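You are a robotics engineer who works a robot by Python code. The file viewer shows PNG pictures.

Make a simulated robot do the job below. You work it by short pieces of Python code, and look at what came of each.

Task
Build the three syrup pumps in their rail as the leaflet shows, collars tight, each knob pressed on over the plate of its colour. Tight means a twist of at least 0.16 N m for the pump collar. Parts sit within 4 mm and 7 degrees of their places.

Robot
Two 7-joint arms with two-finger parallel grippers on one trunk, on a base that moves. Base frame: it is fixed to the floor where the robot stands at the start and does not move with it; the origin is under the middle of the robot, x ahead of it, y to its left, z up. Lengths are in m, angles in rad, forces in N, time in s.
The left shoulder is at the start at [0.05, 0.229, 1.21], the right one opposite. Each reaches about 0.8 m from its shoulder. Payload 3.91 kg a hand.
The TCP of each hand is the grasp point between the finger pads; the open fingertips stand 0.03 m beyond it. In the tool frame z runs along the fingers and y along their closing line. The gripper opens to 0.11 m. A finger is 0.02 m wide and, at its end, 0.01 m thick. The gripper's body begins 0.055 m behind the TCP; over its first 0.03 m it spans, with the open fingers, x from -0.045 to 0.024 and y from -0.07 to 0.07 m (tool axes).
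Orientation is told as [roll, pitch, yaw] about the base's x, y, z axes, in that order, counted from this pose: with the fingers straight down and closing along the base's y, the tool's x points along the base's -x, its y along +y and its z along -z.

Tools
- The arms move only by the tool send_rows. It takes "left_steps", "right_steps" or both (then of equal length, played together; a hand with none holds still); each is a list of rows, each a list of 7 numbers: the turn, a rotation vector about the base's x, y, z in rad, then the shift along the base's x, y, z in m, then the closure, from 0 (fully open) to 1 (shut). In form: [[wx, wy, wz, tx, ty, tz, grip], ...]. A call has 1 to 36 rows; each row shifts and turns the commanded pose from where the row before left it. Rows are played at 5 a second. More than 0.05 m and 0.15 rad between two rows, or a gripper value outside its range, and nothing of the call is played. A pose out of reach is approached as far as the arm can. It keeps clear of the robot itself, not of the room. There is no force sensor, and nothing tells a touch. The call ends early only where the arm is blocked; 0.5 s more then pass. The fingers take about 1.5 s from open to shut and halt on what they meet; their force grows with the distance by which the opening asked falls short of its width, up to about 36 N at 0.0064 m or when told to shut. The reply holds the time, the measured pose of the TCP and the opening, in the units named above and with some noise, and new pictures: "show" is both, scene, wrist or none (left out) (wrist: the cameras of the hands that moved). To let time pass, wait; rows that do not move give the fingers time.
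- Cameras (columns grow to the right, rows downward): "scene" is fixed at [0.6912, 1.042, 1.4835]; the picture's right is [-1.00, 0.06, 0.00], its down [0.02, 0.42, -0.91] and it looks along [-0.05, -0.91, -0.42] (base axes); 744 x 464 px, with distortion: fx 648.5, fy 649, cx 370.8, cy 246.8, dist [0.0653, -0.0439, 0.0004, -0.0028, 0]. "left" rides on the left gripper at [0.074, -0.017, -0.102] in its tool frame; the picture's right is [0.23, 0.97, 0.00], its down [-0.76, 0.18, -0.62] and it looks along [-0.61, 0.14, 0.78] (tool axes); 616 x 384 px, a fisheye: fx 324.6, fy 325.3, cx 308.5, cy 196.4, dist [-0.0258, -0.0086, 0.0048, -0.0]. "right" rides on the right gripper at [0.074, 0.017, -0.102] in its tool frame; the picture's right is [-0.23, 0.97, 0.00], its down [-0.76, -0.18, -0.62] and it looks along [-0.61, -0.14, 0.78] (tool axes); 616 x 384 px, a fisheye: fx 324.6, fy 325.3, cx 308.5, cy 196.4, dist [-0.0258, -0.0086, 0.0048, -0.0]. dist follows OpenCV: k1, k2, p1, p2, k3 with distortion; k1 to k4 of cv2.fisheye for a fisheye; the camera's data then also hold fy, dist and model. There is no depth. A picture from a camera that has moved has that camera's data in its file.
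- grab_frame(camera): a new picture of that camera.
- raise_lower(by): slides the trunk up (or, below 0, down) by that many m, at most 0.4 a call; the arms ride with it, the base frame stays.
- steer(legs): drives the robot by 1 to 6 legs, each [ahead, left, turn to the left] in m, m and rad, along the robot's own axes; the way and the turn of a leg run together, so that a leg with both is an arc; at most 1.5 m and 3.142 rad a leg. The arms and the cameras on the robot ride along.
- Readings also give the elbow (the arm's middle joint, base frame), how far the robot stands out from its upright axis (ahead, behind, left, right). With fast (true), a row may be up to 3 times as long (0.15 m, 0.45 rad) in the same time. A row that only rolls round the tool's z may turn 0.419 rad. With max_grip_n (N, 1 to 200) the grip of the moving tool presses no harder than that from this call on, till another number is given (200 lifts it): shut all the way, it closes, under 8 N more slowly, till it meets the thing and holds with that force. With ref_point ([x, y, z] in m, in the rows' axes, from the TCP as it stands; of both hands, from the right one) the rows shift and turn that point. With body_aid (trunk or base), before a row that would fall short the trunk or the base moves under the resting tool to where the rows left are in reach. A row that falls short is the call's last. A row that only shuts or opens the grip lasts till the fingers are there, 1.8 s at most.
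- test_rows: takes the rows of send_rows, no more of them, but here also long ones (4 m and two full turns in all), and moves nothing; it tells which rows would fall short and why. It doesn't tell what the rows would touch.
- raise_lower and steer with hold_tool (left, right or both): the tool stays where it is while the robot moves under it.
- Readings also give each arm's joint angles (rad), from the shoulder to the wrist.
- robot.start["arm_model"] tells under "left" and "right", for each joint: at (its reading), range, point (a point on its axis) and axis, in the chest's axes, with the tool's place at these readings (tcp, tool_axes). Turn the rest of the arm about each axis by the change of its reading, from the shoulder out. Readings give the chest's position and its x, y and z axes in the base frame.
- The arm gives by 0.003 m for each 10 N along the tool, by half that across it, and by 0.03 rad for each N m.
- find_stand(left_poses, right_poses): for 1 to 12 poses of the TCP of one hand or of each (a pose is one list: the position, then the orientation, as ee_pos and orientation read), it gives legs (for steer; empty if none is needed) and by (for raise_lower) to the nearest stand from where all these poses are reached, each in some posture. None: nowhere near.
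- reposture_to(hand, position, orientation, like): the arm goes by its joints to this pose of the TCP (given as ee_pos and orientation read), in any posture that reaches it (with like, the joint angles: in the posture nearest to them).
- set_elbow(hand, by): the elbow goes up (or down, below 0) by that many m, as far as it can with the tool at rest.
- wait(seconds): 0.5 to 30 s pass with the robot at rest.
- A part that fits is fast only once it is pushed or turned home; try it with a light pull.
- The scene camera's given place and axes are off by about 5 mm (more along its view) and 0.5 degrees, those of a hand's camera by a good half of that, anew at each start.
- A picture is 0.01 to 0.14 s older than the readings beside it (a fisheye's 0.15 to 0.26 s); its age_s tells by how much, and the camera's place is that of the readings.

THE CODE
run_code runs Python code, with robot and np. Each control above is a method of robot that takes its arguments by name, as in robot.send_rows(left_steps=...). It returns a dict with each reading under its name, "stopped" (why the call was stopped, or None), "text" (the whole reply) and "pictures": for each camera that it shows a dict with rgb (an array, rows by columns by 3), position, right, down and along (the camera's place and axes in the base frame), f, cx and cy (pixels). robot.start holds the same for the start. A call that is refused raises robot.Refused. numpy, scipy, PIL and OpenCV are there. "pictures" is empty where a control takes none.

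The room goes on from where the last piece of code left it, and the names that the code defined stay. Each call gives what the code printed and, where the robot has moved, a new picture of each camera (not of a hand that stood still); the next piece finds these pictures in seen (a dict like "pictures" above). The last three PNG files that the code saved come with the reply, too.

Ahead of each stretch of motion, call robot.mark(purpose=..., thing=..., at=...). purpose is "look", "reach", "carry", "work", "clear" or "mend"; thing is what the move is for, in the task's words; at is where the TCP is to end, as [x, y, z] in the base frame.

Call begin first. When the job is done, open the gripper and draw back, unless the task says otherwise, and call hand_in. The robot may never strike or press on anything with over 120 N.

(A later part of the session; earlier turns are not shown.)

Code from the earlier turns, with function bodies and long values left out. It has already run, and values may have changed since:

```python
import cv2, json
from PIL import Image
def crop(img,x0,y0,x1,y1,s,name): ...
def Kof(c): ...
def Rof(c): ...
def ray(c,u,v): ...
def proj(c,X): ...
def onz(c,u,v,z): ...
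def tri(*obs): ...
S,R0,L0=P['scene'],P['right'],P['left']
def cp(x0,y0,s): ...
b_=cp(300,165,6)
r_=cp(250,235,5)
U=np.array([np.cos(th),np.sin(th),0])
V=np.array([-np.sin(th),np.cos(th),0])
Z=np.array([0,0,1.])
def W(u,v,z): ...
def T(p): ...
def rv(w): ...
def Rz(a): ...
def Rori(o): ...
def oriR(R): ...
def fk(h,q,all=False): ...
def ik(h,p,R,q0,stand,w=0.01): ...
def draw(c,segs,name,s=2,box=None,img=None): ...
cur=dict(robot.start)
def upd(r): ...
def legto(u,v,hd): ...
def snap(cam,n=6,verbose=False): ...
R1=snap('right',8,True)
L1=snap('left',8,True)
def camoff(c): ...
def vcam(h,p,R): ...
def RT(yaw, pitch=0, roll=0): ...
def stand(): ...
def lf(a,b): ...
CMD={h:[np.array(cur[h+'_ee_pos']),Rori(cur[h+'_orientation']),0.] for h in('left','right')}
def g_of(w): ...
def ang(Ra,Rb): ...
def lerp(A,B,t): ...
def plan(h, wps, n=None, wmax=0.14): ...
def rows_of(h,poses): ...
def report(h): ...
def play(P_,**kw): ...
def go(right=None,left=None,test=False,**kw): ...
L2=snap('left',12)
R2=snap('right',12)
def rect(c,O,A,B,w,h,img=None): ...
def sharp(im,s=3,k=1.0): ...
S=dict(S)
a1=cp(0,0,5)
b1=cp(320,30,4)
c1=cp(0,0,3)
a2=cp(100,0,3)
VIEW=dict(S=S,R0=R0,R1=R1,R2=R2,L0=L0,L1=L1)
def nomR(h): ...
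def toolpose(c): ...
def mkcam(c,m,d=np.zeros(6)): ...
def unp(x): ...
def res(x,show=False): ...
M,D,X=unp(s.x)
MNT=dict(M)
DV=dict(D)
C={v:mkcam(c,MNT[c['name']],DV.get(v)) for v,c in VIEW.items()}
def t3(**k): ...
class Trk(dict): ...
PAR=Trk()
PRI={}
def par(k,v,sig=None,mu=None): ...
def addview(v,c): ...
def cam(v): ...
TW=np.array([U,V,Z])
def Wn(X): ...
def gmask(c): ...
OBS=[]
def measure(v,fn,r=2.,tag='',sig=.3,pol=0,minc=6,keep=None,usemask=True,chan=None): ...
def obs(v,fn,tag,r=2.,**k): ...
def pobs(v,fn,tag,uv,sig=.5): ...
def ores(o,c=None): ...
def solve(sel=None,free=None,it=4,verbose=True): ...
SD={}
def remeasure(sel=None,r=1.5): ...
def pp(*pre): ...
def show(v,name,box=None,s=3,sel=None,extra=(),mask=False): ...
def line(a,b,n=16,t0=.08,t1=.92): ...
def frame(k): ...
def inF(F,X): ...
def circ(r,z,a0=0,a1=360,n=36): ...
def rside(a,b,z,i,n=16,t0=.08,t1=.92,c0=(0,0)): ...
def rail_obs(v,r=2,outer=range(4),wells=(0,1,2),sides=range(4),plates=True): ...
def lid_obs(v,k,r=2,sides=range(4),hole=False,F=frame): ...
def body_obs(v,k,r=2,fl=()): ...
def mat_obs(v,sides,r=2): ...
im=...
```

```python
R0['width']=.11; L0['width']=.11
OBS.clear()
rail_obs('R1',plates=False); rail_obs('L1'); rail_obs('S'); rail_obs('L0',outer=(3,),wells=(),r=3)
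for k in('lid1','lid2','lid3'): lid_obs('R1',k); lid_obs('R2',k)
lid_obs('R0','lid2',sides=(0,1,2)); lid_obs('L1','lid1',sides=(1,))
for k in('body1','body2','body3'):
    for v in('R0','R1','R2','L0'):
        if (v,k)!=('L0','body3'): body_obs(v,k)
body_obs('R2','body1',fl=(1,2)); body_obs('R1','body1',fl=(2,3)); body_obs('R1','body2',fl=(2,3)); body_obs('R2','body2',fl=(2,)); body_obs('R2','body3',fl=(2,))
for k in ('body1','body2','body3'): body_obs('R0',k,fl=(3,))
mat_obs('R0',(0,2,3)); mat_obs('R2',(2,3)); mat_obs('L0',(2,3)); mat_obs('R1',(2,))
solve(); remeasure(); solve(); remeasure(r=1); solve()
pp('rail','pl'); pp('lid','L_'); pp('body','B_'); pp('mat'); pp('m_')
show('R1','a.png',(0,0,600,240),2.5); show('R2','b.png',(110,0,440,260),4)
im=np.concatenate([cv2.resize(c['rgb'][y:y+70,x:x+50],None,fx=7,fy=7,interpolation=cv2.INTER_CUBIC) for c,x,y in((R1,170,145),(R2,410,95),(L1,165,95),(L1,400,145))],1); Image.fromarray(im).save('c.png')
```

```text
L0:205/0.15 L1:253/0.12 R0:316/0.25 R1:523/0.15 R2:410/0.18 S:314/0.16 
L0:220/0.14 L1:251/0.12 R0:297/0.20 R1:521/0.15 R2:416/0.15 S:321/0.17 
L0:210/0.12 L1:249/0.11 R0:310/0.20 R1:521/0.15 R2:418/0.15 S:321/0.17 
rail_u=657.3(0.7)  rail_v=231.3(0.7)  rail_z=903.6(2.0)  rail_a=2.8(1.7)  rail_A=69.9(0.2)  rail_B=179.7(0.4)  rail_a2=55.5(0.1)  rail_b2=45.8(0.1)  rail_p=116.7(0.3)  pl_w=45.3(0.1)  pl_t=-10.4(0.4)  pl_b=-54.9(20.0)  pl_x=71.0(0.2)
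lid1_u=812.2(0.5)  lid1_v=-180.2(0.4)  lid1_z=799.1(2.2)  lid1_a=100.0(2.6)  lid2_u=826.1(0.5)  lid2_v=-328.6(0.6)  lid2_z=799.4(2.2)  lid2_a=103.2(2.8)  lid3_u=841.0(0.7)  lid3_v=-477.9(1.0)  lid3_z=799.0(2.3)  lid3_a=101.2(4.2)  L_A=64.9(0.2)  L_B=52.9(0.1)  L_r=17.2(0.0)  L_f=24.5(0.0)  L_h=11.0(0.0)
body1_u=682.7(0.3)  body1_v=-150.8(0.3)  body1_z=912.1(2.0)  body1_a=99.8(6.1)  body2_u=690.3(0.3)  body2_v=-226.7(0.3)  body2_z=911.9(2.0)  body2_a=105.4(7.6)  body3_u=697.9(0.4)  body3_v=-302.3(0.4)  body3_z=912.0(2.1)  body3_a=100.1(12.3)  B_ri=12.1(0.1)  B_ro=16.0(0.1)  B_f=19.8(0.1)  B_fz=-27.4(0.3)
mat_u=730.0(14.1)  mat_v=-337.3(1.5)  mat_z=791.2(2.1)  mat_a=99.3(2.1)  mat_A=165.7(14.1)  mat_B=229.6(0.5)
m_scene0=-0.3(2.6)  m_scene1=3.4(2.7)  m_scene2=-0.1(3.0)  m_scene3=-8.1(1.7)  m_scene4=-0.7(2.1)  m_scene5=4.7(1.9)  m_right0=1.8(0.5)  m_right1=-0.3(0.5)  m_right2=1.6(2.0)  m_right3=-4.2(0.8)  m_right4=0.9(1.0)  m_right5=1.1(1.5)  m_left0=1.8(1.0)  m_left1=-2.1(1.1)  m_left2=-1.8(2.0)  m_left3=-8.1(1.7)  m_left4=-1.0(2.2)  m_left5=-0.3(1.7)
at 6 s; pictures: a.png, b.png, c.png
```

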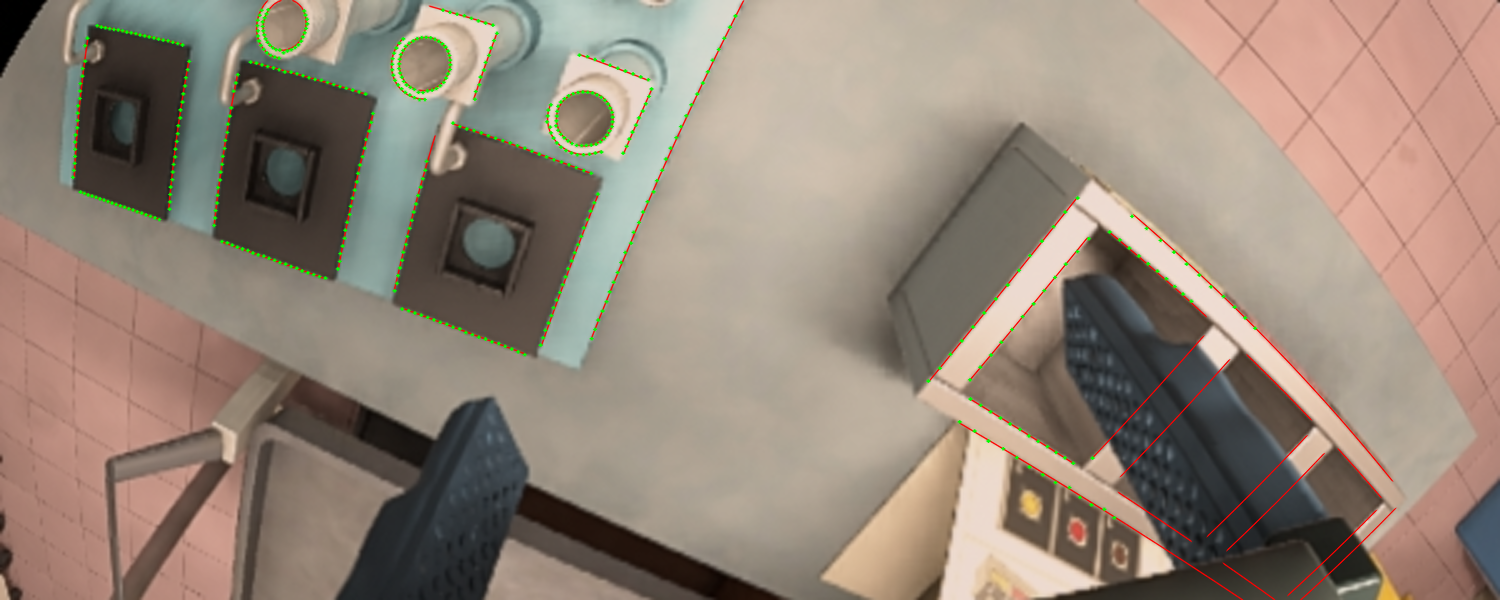

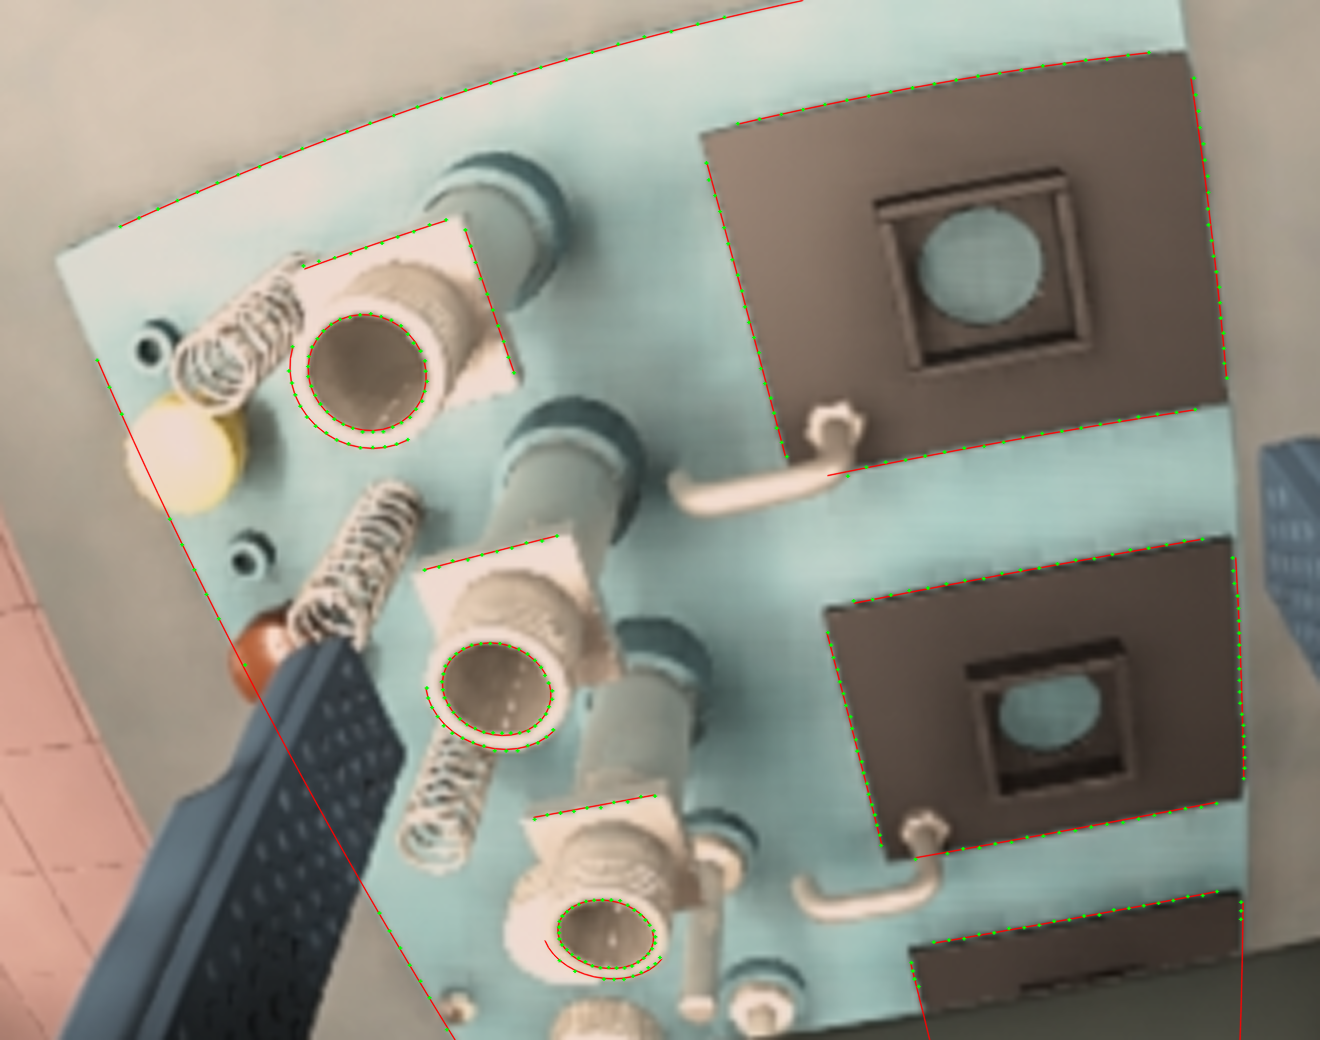

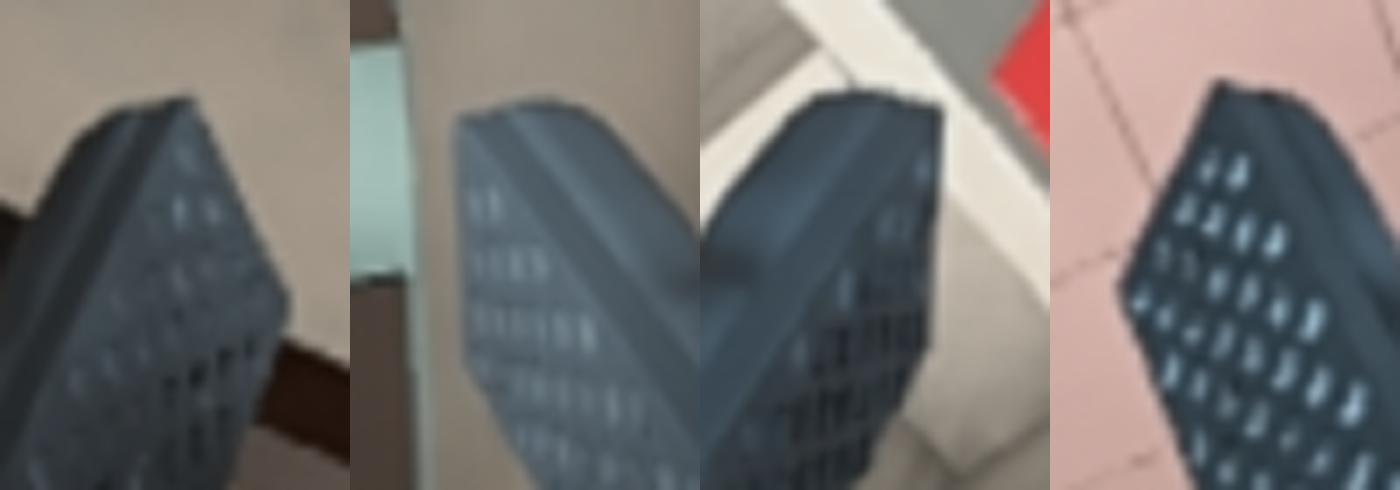

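```python
par('f_a',.01,.0005); par('f_z',.03,.0005); par('f_y',0,.0003); par('f_a2',.01,.001)
def tool(c,X): p,R=c['tool']; return p+np.asarray(X)@R.T
def fing_obs(v,r=3):
    for s in(1,-1):
        y=lambda c,s:s*(c['width']/2+PAR['f_y'])
        obs(v,lambda c,s=s:tool(c,line([-PAR['f_a'],y(c,s),PAR['f_z']],[PAR['f_a'],y(c,s),PAR['f_z']],10,.15,.85)),f'ft{s}',r,usemask=False)
        obs(v,lambda c,s=s:tool(c,line([-PAR['f_a'],y(c,s),PAR['f_z']],[-PAR['f_a2'],y(c,s),-.01],12,.1,.9)),f'fe{s}',r,usemask=False)
def fcorn(v,x0,y0,k,sx,sy,u,w):
    pobs(v,lambda c:tool(c,[sx*PAR['f_a'],sy*(c['width']/2+PAR['f_y']),PAR['f_z']]),f'fc{sx}{sy}',cp(x0,y0,7)(u-350*k,w),.5)
fcorn('R1',170,145,0,1,-1,191,95); fcorn('R1',170,145,0,-1,-1,291,300); fcorn('R2',410,95,1,1,1,455,116); fcorn('R2',410,95,1,-1,1,465,358)
fcorn('L1',165,95,2,1,-1,945,103); fcorn('L1',165,95,2,-1,-1,930,348); fcorn('L1',400,145,3,1,1,1218,79); fcorn('L1',400,145,3,-1,1,1117,289)
for o in OBS:
    if o['tag'].startswith('fc'): print(o['v'],o['tag'],ores(o))
solve()
for v in('R1','R2','L1'): fing_obs(v,2)
solve(); remeasure(r=1); solve()
for o in OBS:
    if o['tag'].startswith('f'): print(o['v'],o['tag'],np.round(np.median(ores(o)),2) if o['kw'] else ores(o))
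pp('rail','pl'); pp('lid','L_'); pp('body','B_'); pp('f_'); pp('m_')
show('R2','a.png',(150,90,480,260),4,sel=lambda o:o['tag'].startswith('f'))
```

```text
R1 fc1-1 [-1.1265  1.6323]
R1 fc-1-1 [-0.0668  3.7102]
R2 fc11 [-2.0101  1.1697]
R2 fc-11 [-1.5554  3.649 ]
L1 fc1-1 [-1.6987  0.5795]
L1 fc-1-1 [-1.6779  2.2093]
L1 fc11 [-3.6709 -0.7255]
L1 fc-11 [-4.0858  0.2258]
L0:210/0.13 L1:257/0.13 R0:310/0.20 R1:525/0.16 R2:422/0.15 S:321/0.17 
L0:210/0.13 L1:301/0.13 R0:310/0.20 R1:569/0.15 R2:466/0.15 S:321/0.17 
L0:211/0.13 L1:299/0.14 R0:311/0.20 R1:565/0.15 R2:466/0.15 S:321/0.17 
R1 fc1-1 [ 0.0811 -0.0932]
R1 fc-1-1 [0.2476 0.5681]
R2 fc11 [-0.6047 -0.1537]
R2 fc-11 [-0.3391  0.5105]
L1 fc1-1 [-0.0148  0.16  ]
L1 fc-1-1 [-0.0863  0.3189]
L1 fc11 [-0.4465  0.0085]
L1 fc-11 [-0.3885 -0.4437]
R1 ft1 0.12
R1 fe1 -0.0
R1 ft-1 0.07
R1 fe-1 -0.08
R2 ft1 -0.03
R2 fe1 0.06
R2 ft-1 -0.05
R2 fe-1 0.05
L1 ft1 0.06
L1 fe1 0.1
L1 ft-1 0.08
L1 fe-1 0.2
rail_u=657.4(0.5)  rail_v=229.8(0.4)  rail_z=905.2(0.8)  rail_a=4.5(1.3)  rail_A=69.7(0.1)  rail_B=178.9(0.3)  rail_a2=55.3(0.1)  rail_b2=45.6(0.1)  rail_p=116.1(0.2)  pl_w=45.1(0.1)  pl_t=-10.5(0.3)  pl_b=-54.9(20.0)  pl_x=70.7(0.2)
lid1_u=811.9(0.4)  lid1_v=-180.1(0.4)  lid1_z=802.3(1.1)  lid1_a=101.3(2.4)  lid2_u=825.9(0.5)  lid2_v=-327.8(0.5)  lid2_z=802.6(1.1)  lid2_a=104.3(2.6)  lid3_u=841.0(0.6)  lid3_v=-476.5(0.9)  lid3_z=802.2(1.2)  lid3_a=102.4(4.1)  L_A=64.6(0.1)  L_B=52.6(0.1)  L_r=17.2(0.0)  L_f=24.5(0.0)  L_h=11.0(0.0)
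body1_u=682.9(0.3)  body1_v=-150.9(0.3)  body1_z=914.5(0.8)  body1_a=100.7(6.0)  body2_u=690.6(0.3)  body2_v=-226.6(0.3)  body2_z=914.4(0.8)  body2_a=105.8(7.6)  body3_u=698.2(0.4)  body3_v=-301.9(0.4)  body3_z=914.4(0.8)  body3_a=100.3(12.3)  B_ri=12.1(0.1)  B_ro=16.0(0.1)  B_f=19.6(0.1)  B_fz=-27.5(0.3)
f_a=9.5(0.1)  f_z=30.0(0.5)  f_y=0.4(0.2)  f_a2=9.6(0.2)
m_scene0=-3.4(2.1)  m_scene1=-1.5(1.9)  m_scene2=0.1(2.7)  m_scene3=-7.7(1.7)  m_scene4=-1.6(2.0)  m_scene5=6.7(1.6)  m_right0=1.4(0.3)  m_right1=-1.1(0.2)  m_right2=0.3(0.6)  m_right3=-3.9(0.7)  m_right4=0.4(0.9)  m_right5=-0.5(0.9)  m_left0=1.0(0.3)  m_left1=-3.1(0.2)  m_left2=-1.5(0.6)  m_left3=-5.1(1.0)  m_left4=-1.0(1.4)  m_left5=-1.5(1.0)
at 6 s; pictures: a.png
```

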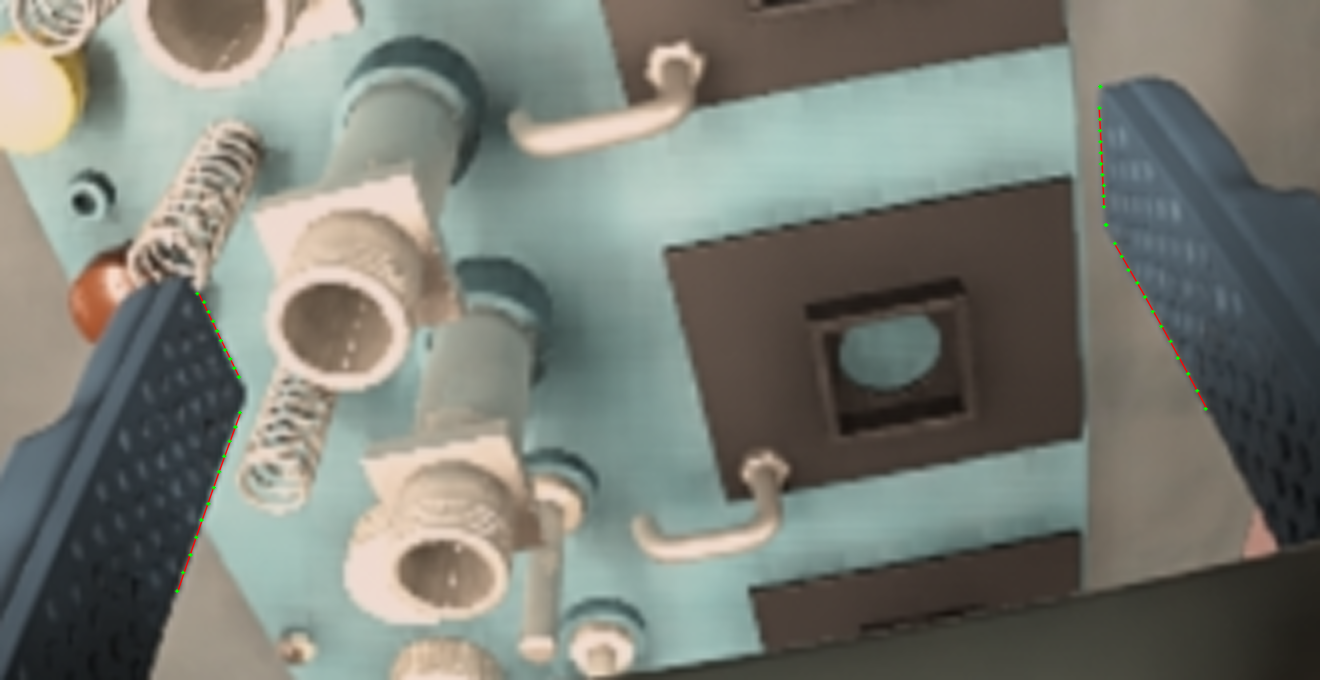

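```python
def well(i): return inF(frame('rail'),[0,(i-2)*PAR['rail_p'],0])
segs=[([W(.588,.051,.905),W(.727,.051,.905),W(.727,.409,.905),W(.588,.409,.905),W(.588,.051,.905)],(255,0,0))]+[([well(i),well(i)+Z*.04],(0,255,0)) for i in(1,2,3)]+[([well(i)+Z*.04,well(i)+Z*.13],(0,0,255)) for i in(1,2,3)]
for nm,(yw,pt,tc) in zip('abc',[(-12,52,(.49,.26,1.035)),(-16,58,(.485,.27,1.01)),(-20,55,(.49,.30,1.0))]):
    R=RT(yw,pt); p=W(*tc)
    print(T(p),ik('left',p,R,np.array(cur['left_joint angles']),stand()),T(vcam('left',p,R)['position']))
    draw(vcam('left',p,R),segs,nm+'.png',1)
```

```text
[0.49  0.26  1.035] (array([ 1.2738,  0.6582, -1.461 ,  2.1425, -2.3088,  0.8505, -2.4873]), np.float64(3.563435469359451e-05), np.float64(0.00025827141141625173)) [0.362  0.2678 1.0391]
[0.485 0.27  1.01 ] (array([ 1.1241,  0.7331, -1.4261,  2.1132, -2.3487,  0.6527, -2.6469]), np.float64(3.729221352230718e-05), np.float64(0.0002837430556637647)) [0.3581 0.2866 1.0008]
[0.49 0.3  1.  ] (array([ 1.2895,  0.7585, -1.5805,  1.993 , -2.042 ,  0.5231, -2.8968]), np.float64(3.1868129647343744e-05), np.float64(0.0001948117712105641)) [0.3643 0.3255 0.9974]
at 6 s; pictures: a.png, b.png, c.png
```

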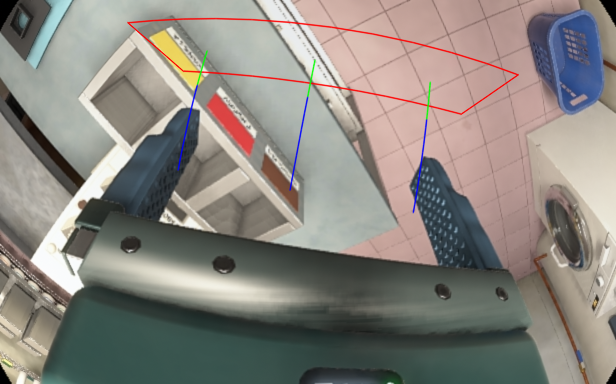

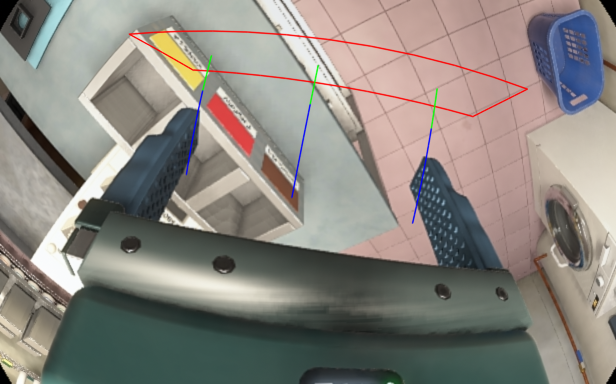

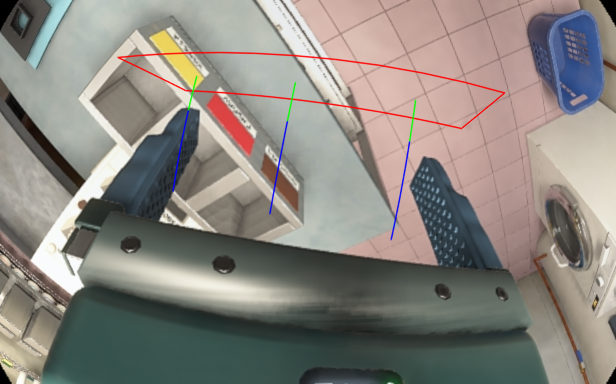

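```python
NV=[2]
def look(h='right',n=8):
    NV[0]+=1; v=h[0].upper()+str(NV[0]); c=snap(h,n); addview(v,c); 
    if h!='scene': c['cmd']=[CMD[h][0].copy(),CMD[h][1].copy()]
    return v
def yawof(k): return np.degrees(PAR[k+'_a'])
p1=frame('lid1')[0]
mv=dict(left=[(W(.485,.28,1.015),RT(-6,57),.97)],right=[(W(PAR['lid1_u'],PAR['lid1_v'],.94),RT(yawof('lid1')-90),g_of(.085),.04,.03),(p1+Z*.07,None,g_of(.072),.025)])
go(**mv,test=True)
robot.mark(purpose='reach',thing='first lid',at=list(p1+Z*.032))
r=go(**mv)
vR=look('right'); vL=look('left'); print(vR,vL)
lid_obs(vR,'lid1',3); fing_obs(vR); lid_obs(vR,'lid2',3); rail_obs(vL,3)
solve(); remeasure(lambda o:o['v'] in(vR,vL)); solve()
pp('rail'); pp('lid'); pp('d_'+vR,'d_'+vL,'m_r')
show(vR,'a.png',(100,0,560,280),3); show(vL,'b.png',(60,0,520,280),3)
```

```text
right 7 every row is in reach
left 7 every row is in reach
right at [ 0.812  -0.1771  0.8718] err mm [ 0.   3.1 -0.5] rot mrad [1. 5. 0.] w 0.0717 q [0.51, 1.499, -0.92, 1.515, -1.609, 1.161, -0.895] chest z 1.2107 t 8.3
left at [0.4823 0.2785 1.016 ] err mm [-2.7 -1.5  1. ] rot mrad [3. 1. 2.] w 0.0033 q [1.375, 0.716, -1.693, 2.175, -2.642, 0.723, -2.122] chest z 1.2107 t 8.3
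R3 L4
L0:211/0.13 L1:299/0.16 L4:206/0.30 R0:311/0.20 R1:565/0.15 R2:466/0.15 R3:43/0.15 S:321/0.17 
L0:211/0.12 L1:299/0.17 L4:271/0.37 R0:311/0.21 R1:565/0.16 R2:466/0.15 R3:46/0.14 S:321/0.16 
rail_u=656.1(0.4)  rail_v=228.6(0.3)  rail_z=908.1(0.4)  rail_a=3.0(1.0)  rail_A=69.6(0.1)  rail_B=178.8(0.2)  rail_a2=55.0(0.1)  rail_b2=45.3(0.1)  rail_p=115.8(0.1)
lid1_u=811.8(0.3)  lid1_v=-180.0(0.3)  lid1_z=802.9(0.6)  lid1_a=101.1(2.1)  lid2_u=825.6(0.4)  lid2_v=-327.5(0.4)  lid2_z=803.9(0.7)  lid2_a=105.0(2.3)  lid3_u=841.1(0.5)  lid3_v=-476.1(0.8)  lid3_z=803.3(0.9)  lid3_a=103.9(4.1)
m_right0=1.9(0.2)  m_right1=-1.1(0.1)  m_right2=-0.4(0.4)  m_right3=-3.9(0.6)  m_right4=0.2(0.8)  m_right5=-1.8(0.8)  d_R3_0=-0.2(0.3)  d_R3_1=0.1(0.3)  d_R3_2=-0.1(0.3)  d_R3_3=0.2(0.8)  d_R3_4=0.1(0.8)  d_R3_5=0.3(0.8)  d_L4_0=0.8(0.3)  d_L4_1=0.6(0.3)  d_L4_2=-0.8(0.3)  d_L4_3=0.2(0.6)  d_L4_4=-0.7(0.7)  d_L4_5=0.2(0.7)
at 8 s; pictures: scene, right, left, a.png, b.png
```

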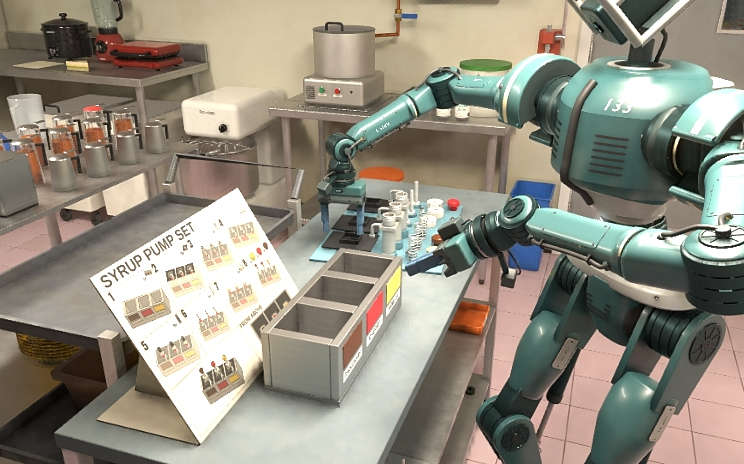

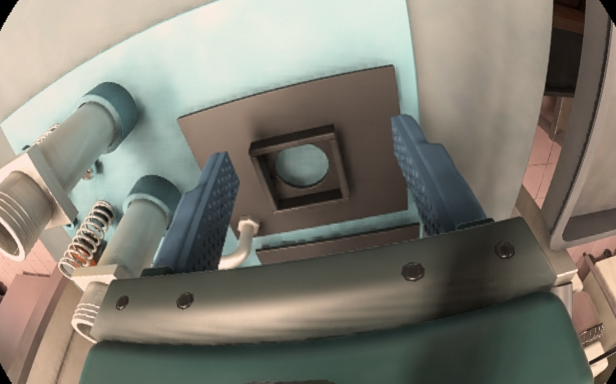

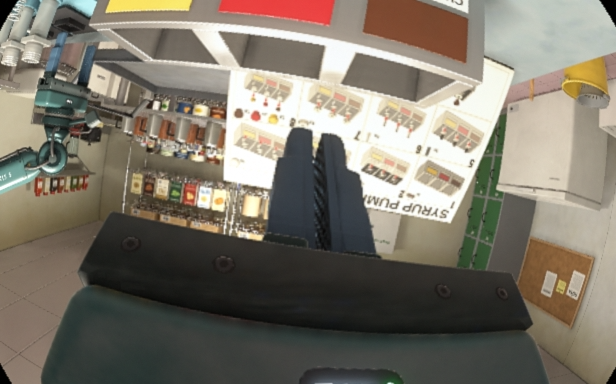

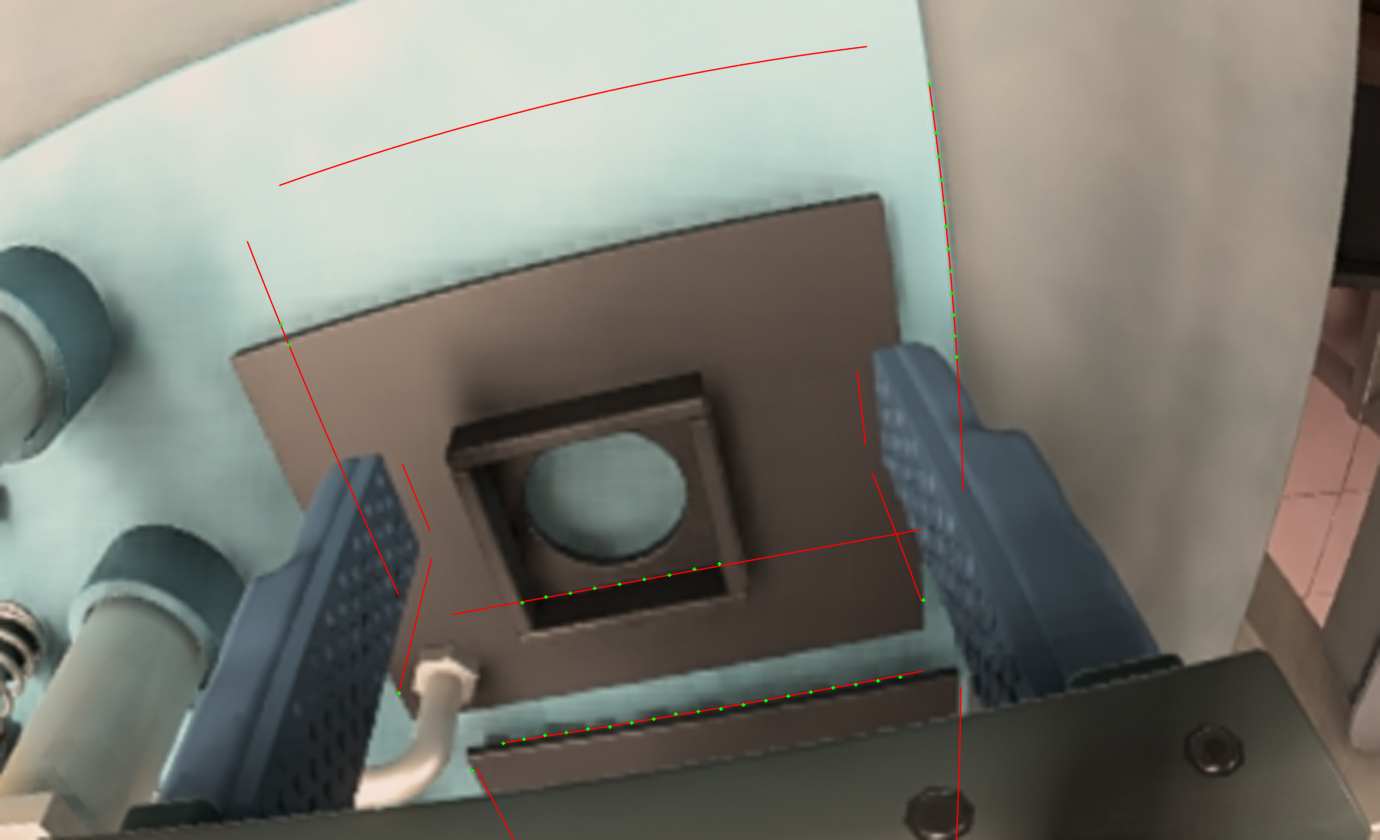

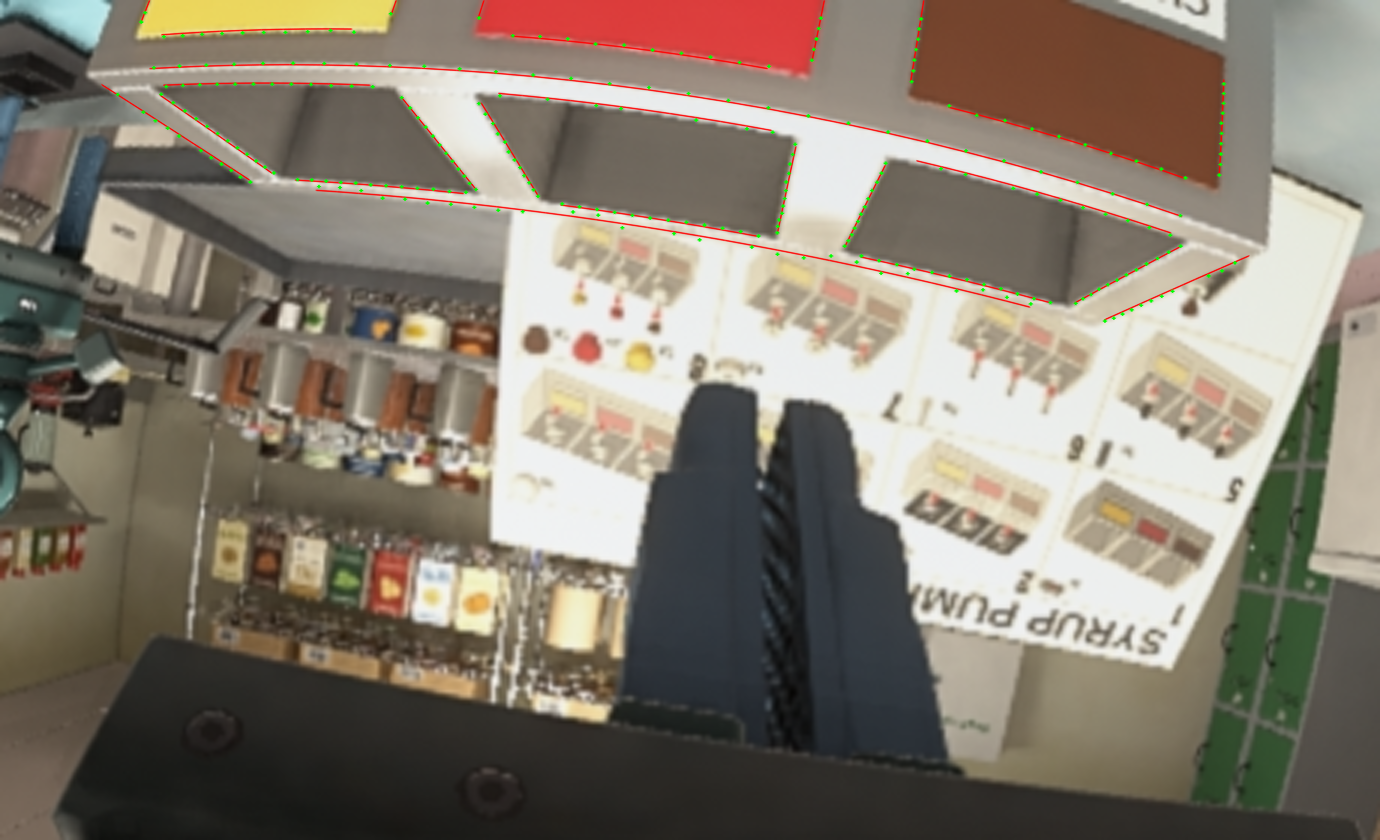

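```python
OBS[:]=[o for o in OBS if o['v'] not in('R3',)]
print(VIEW['R3']['age_s'],VIEW['L4']['age_s'],camoff(VIEW['R3']),camoff(VIEW['L4']))
print({k:(v['age_s'],v['position']) for k,v in seen.items()},VIEW['R3']['position'],VIEW['L4']['position'])
def ring4(F,a,b,z): return np.concatenate([inF(F,rside(a,b,z,i,20,0,1)) for i in(0,1,2,3)])
ex=[ring4(frame('mat'),PAR['mat_A'],PAR['mat_B'],0)]+[ring4(frame(k),PAR['L_A'],PAR['L_B'],0) for k in('lid1','lid2')]+[inF(frame(k),circ(.016,0)) for k in('body1','body2')]+[ring4(frame(k),.02,.02,-.0275) for k in('body1','body2')]
show('R3','a.png',s=2,extra=ex)
Sn=snap('scene',8)
im=np.concatenate([cv2.resize(c['rgb'][170:280,300:480],None,fx=6,fy=6,interpolation=cv2.INTER_CUBIC) for c in(S,Sn)],0); Image.fromarray(im).save('b.png')
```

```text
0.215 0.244 (array([ 0.0729,  0.019 , -0.103 ]), array([[-0.2262,  0.9741, -0.0015],
       [-0.7616, -0.1778, -0.6232],
       [-0.6073, -0.1398,  0.7821]])) (array([ 0.0742, -0.0188, -0.1024]), array([[ 0.2276,  0.9738, -0.0017],
       [-0.7605,  0.1766, -0.6248],
       [-0.6081,  0.1435,  0.7807]]))
{'scene': (0.12, array([0.6912, 1.042 , 1.4835])), 'right': (0.215, array([ 0.722 , -0.4103,  0.9748])), 'left': (0.244, array([0.4322, 0.1162, 1.0096]))} [ 0.722  -0.4103  0.9748] [0.4322 0.1162 1.0096]
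at 8 s; pictures: a.png, b.png
```

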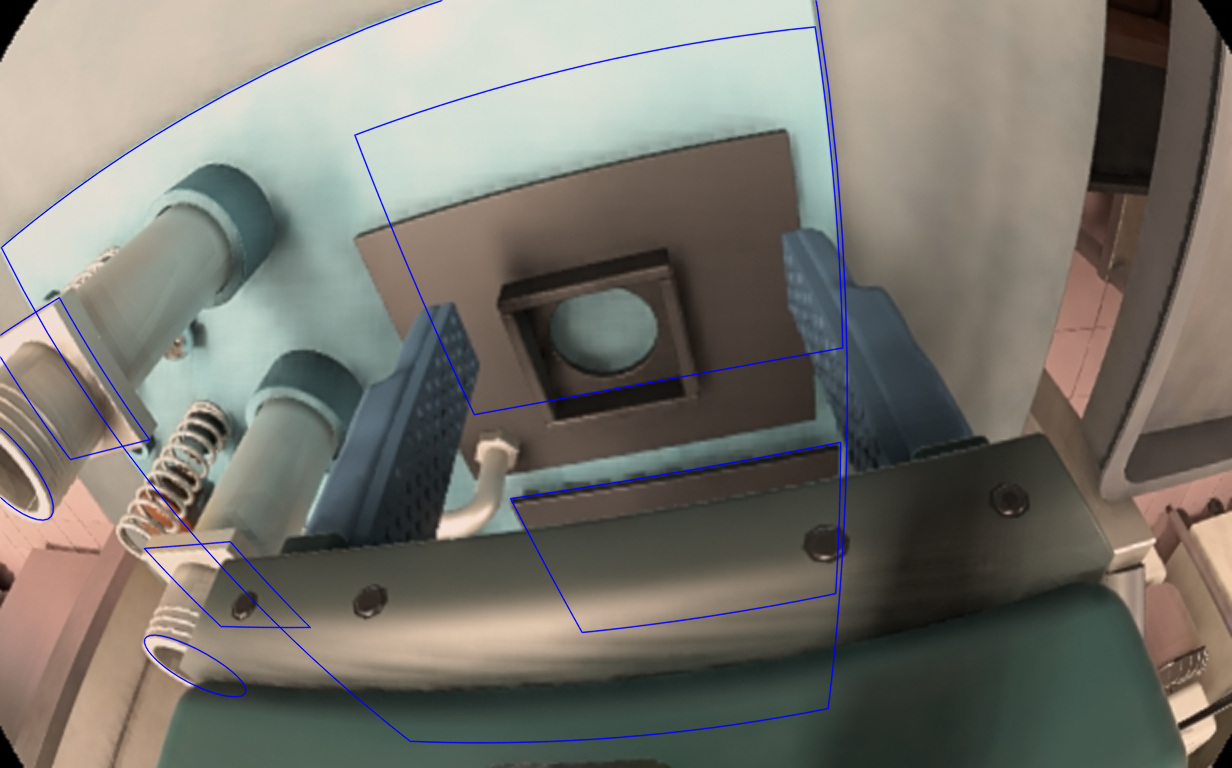

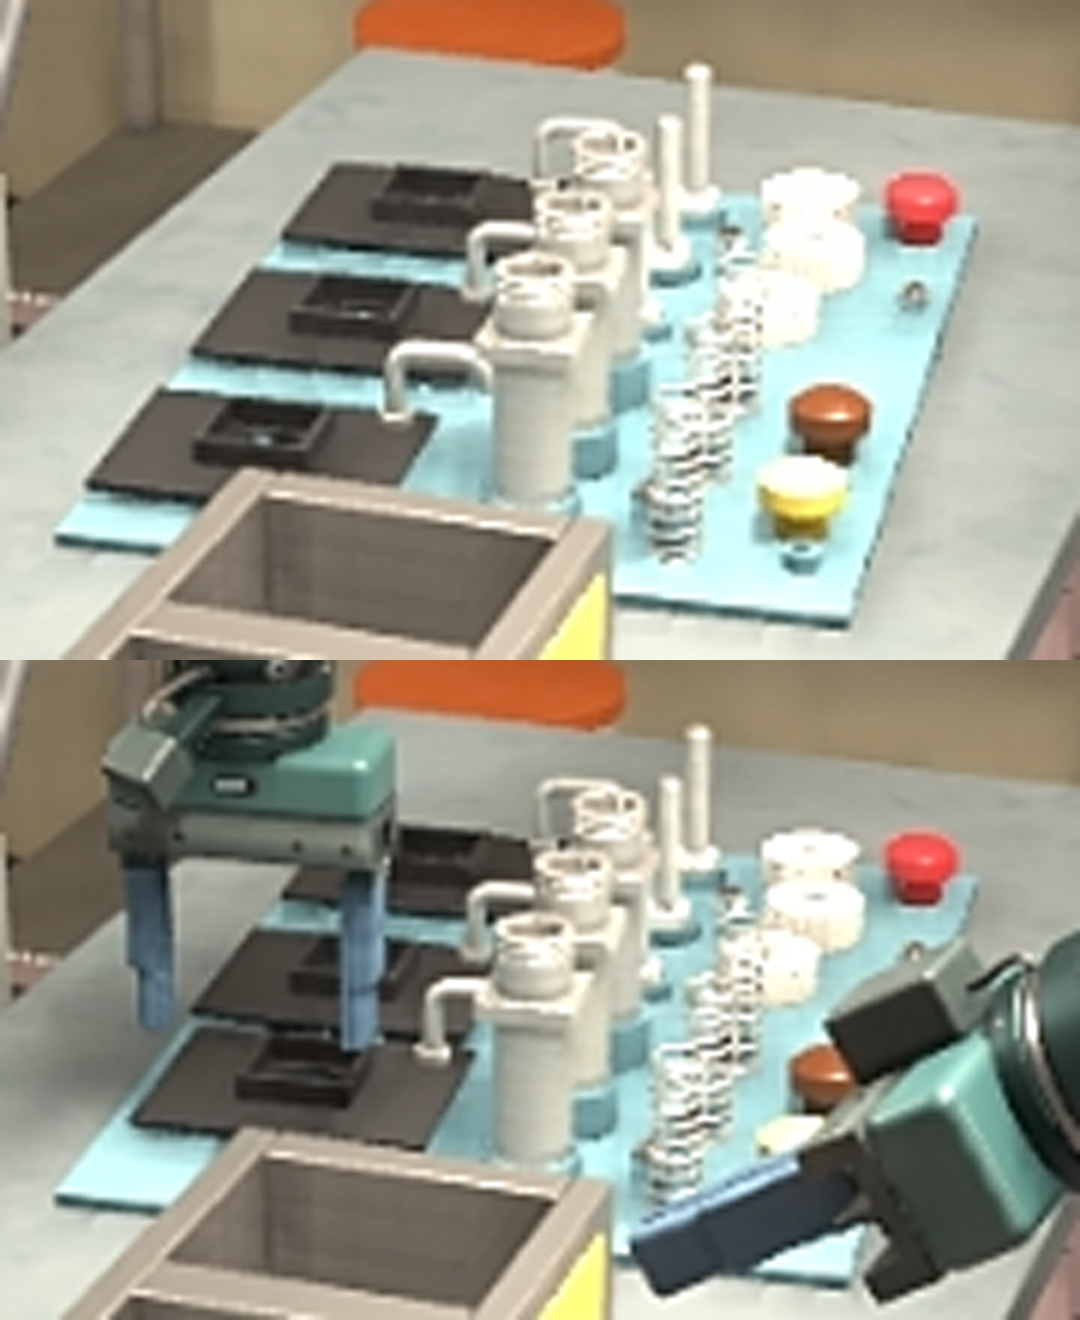

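```python
upd(robot.wait(seconds=.5)); report('right'); report('left')
OBS[:]=[o for o in OBS if o['v'] not in('L4',)]
vR=look('right'); vL=look('left'); print(vR,vL)
c=cam(vR); q=cp(100,0,3)
Q=[T(onz(c,*q(*p),.8025)) for p in((233,361),(882,200),(923,630),(418,718))]; print(np.array(Q))
m=np.mean(Q,0); d=Q[1]-Q[0]+Q[2]-Q[3]
for k,x in dict(u=m[0],v=m[1],z=.8025,a=np.arctan2(d[1],d[0])).items(): par('lidA_'+k,x)
PRI['lidA_z']=(.8025,.0006)
lid_obs(vR,'lidA',3,sides=(0,1,3)); fing_obs(vR); rail_obs(vL,3); mat_obs(vR,(2,))
body_obs(vR,'body1',fl=(1,2)); OBS[:]=[o for o in OBS if not(o['v']==vR and o['tag'] in('body1_in','body1_out'))]
def lidframe_obs(v,k,F=None,r=2):
    Fn=(lambda c:frame(k)) if F is None else F
    obs(v,lambda c:inF(Fn(c),rside(PAR['L_f'],PAR['L_f'],PAR['L_h'],2,12)),k+'_ft2',r,minc=4)
    obs(v,lambda c:inF(Fn(c),rside(PAR['L_f'],PAR['L_f'],0,2,12)),k+'_fb2',r,minc=4)
    obs(v,lambda c:inF(Fn(c),rside(PAR['L_fi'],PAR['L_fi'],0,0,12,.15,.85)),k+'_fib0',r,minc=4)
    obs(v,lambda c:inF(Fn(c),rside(PAR['L_fi'],PAR['L_fi'],PAR['L_h'],0,12,.15,.85)),k+'_fit0',r,minc=4)
    obs(v,lambda c:inF(Fn(c),circ(PAR['L_r'],0,10,170,16)),k+'_hole',r,minc=4)
par('L_fi',.0205); par('L_h',.010)
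lidframe_obs(vR,'lidA',r=3)
solve(); remeasure(lambda o:o['v'] in(vR,vL)); solve()
pp('rail'); pp('lid','L_'); pp('d_'+vR,'d_'+vL,'m_')
show(vR,'a.png',(100,0,560,280),3); show(vL,'b.png',(60,0,520,280),3)
```

```text
right at [ 0.8118 -0.1769  0.8719] err mm [-0.1  3.2 -0.4] rot mrad [1. 5. 0.] w 0.0717 q [0.51, 1.499, -0.92, 1.515, -1.609, 1.161, -0.895] chest z 1.2107 t 8.8
left at [0.4825 0.2786 1.0161] err mm [-2.5 -1.4  1.1] rot mrad [ 4. -2.  4.] w 0.0033 q [1.377, 0.716, -1.693, 2.173, -2.641, 0.723, -2.122] chest z 1.2107 t 8.8
R5 L6
[[ 0.732  -0.1669  0.8025]
 [ 0.8622 -0.1516  0.8025]
 [ 0.8741 -0.2573  0.8025]
 [ 0.7456 -0.2713  0.8025]]
L0:211/0.13 L1:299/0.16 L6:285/0.36 R0:311/0.20 R1:565/0.16 R2:466/0.16 R5:163/0.12 S:321/0.17 
L0:211/0.13 L1:299/0.18 L6:284/0.39 R0:311/0.20 R1:565/0.15 R2:466/0.15 R5:180/0.13 S:321/0.16 
rail_u=656.1(0.4)  rail_v=228.7(0.3)  rail_z=908.5(0.4)  rail_a=2.9(1.0)  rail_A=69.6(0.1)  rail_B=179.0(0.2)  rail_a2=55.0(0.1)  rail_b2=45.3(0.1)  rail_p=115.8(0.1)
lid1_u=811.5(0.3)  lid1_v=-179.8(0.3)  lid1_z=803.4(0.6)  lid1_a=102.0(2.3)  lid2_u=825.7(0.4)  lid2_v=-327.5(0.4)  lid2_z=803.6(0.6)  lid2_a=105.4(2.6)  lid3_u=841.1(0.5)  lid3_v=-476.2(0.8)  lid3_z=803.1(0.8)  lid3_a=103.5(4.1)  L_A=64.7(0.1)  L_B=52.6(0.1)  L_r=16.8(0.1)  L_f=24.3(0.2)  L_h=10.8(0.1)  lidA_u=803.6(0.4)  lidA_v=-209.4(0.4)  lidA_z=804.3(0.4)  lidA_a=112.1(2.5)  L_fi=22.2(0.2)
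m_scene0=-2.3(1.8)  m_scene1=-6.1(1.6)  m_scene2=-2.3(2.5)  m_scene3=-10.3(1.6)  m_scene4=-1.9(1.8)  m_scene5=4.1(1.4)  m_right0=2.2(0.2)  m_right1=-1.0(0.1)  m_right2=0.0(0.4)  m_right3=-3.9(0.7)  m_right4=-0.6(0.8)  m_right5=-1.6(0.8)  m_left0=2.0(0.2)  m_left1=-3.1(0.2)  m_left2=-1.7(0.4)  m_left3=-5.0(0.8)  m_left4=-4.2(0.9)  m_left5=-0.5(0.8)  d_R5_0=0.2(0.4)  d_R5_1=0.1(0.3)  d_R5_2=-1.2(0.3)  d_R5_3=-0.3(0.8)  d_R5_4=-0.2(0.8)  d_R5_5=-0.1(0.8)  d_L6_0=0.4(0.3)  d_L6_1=0.3(0.3)  d_L6_2=-1.3(0.3)  d_L6_3=-0.1(0.6)  d_L6_4=-0.2(0.7)  d_L6_5=-0.3(0.7)
at 9 s; pictures: scene, a.png, b.png
```

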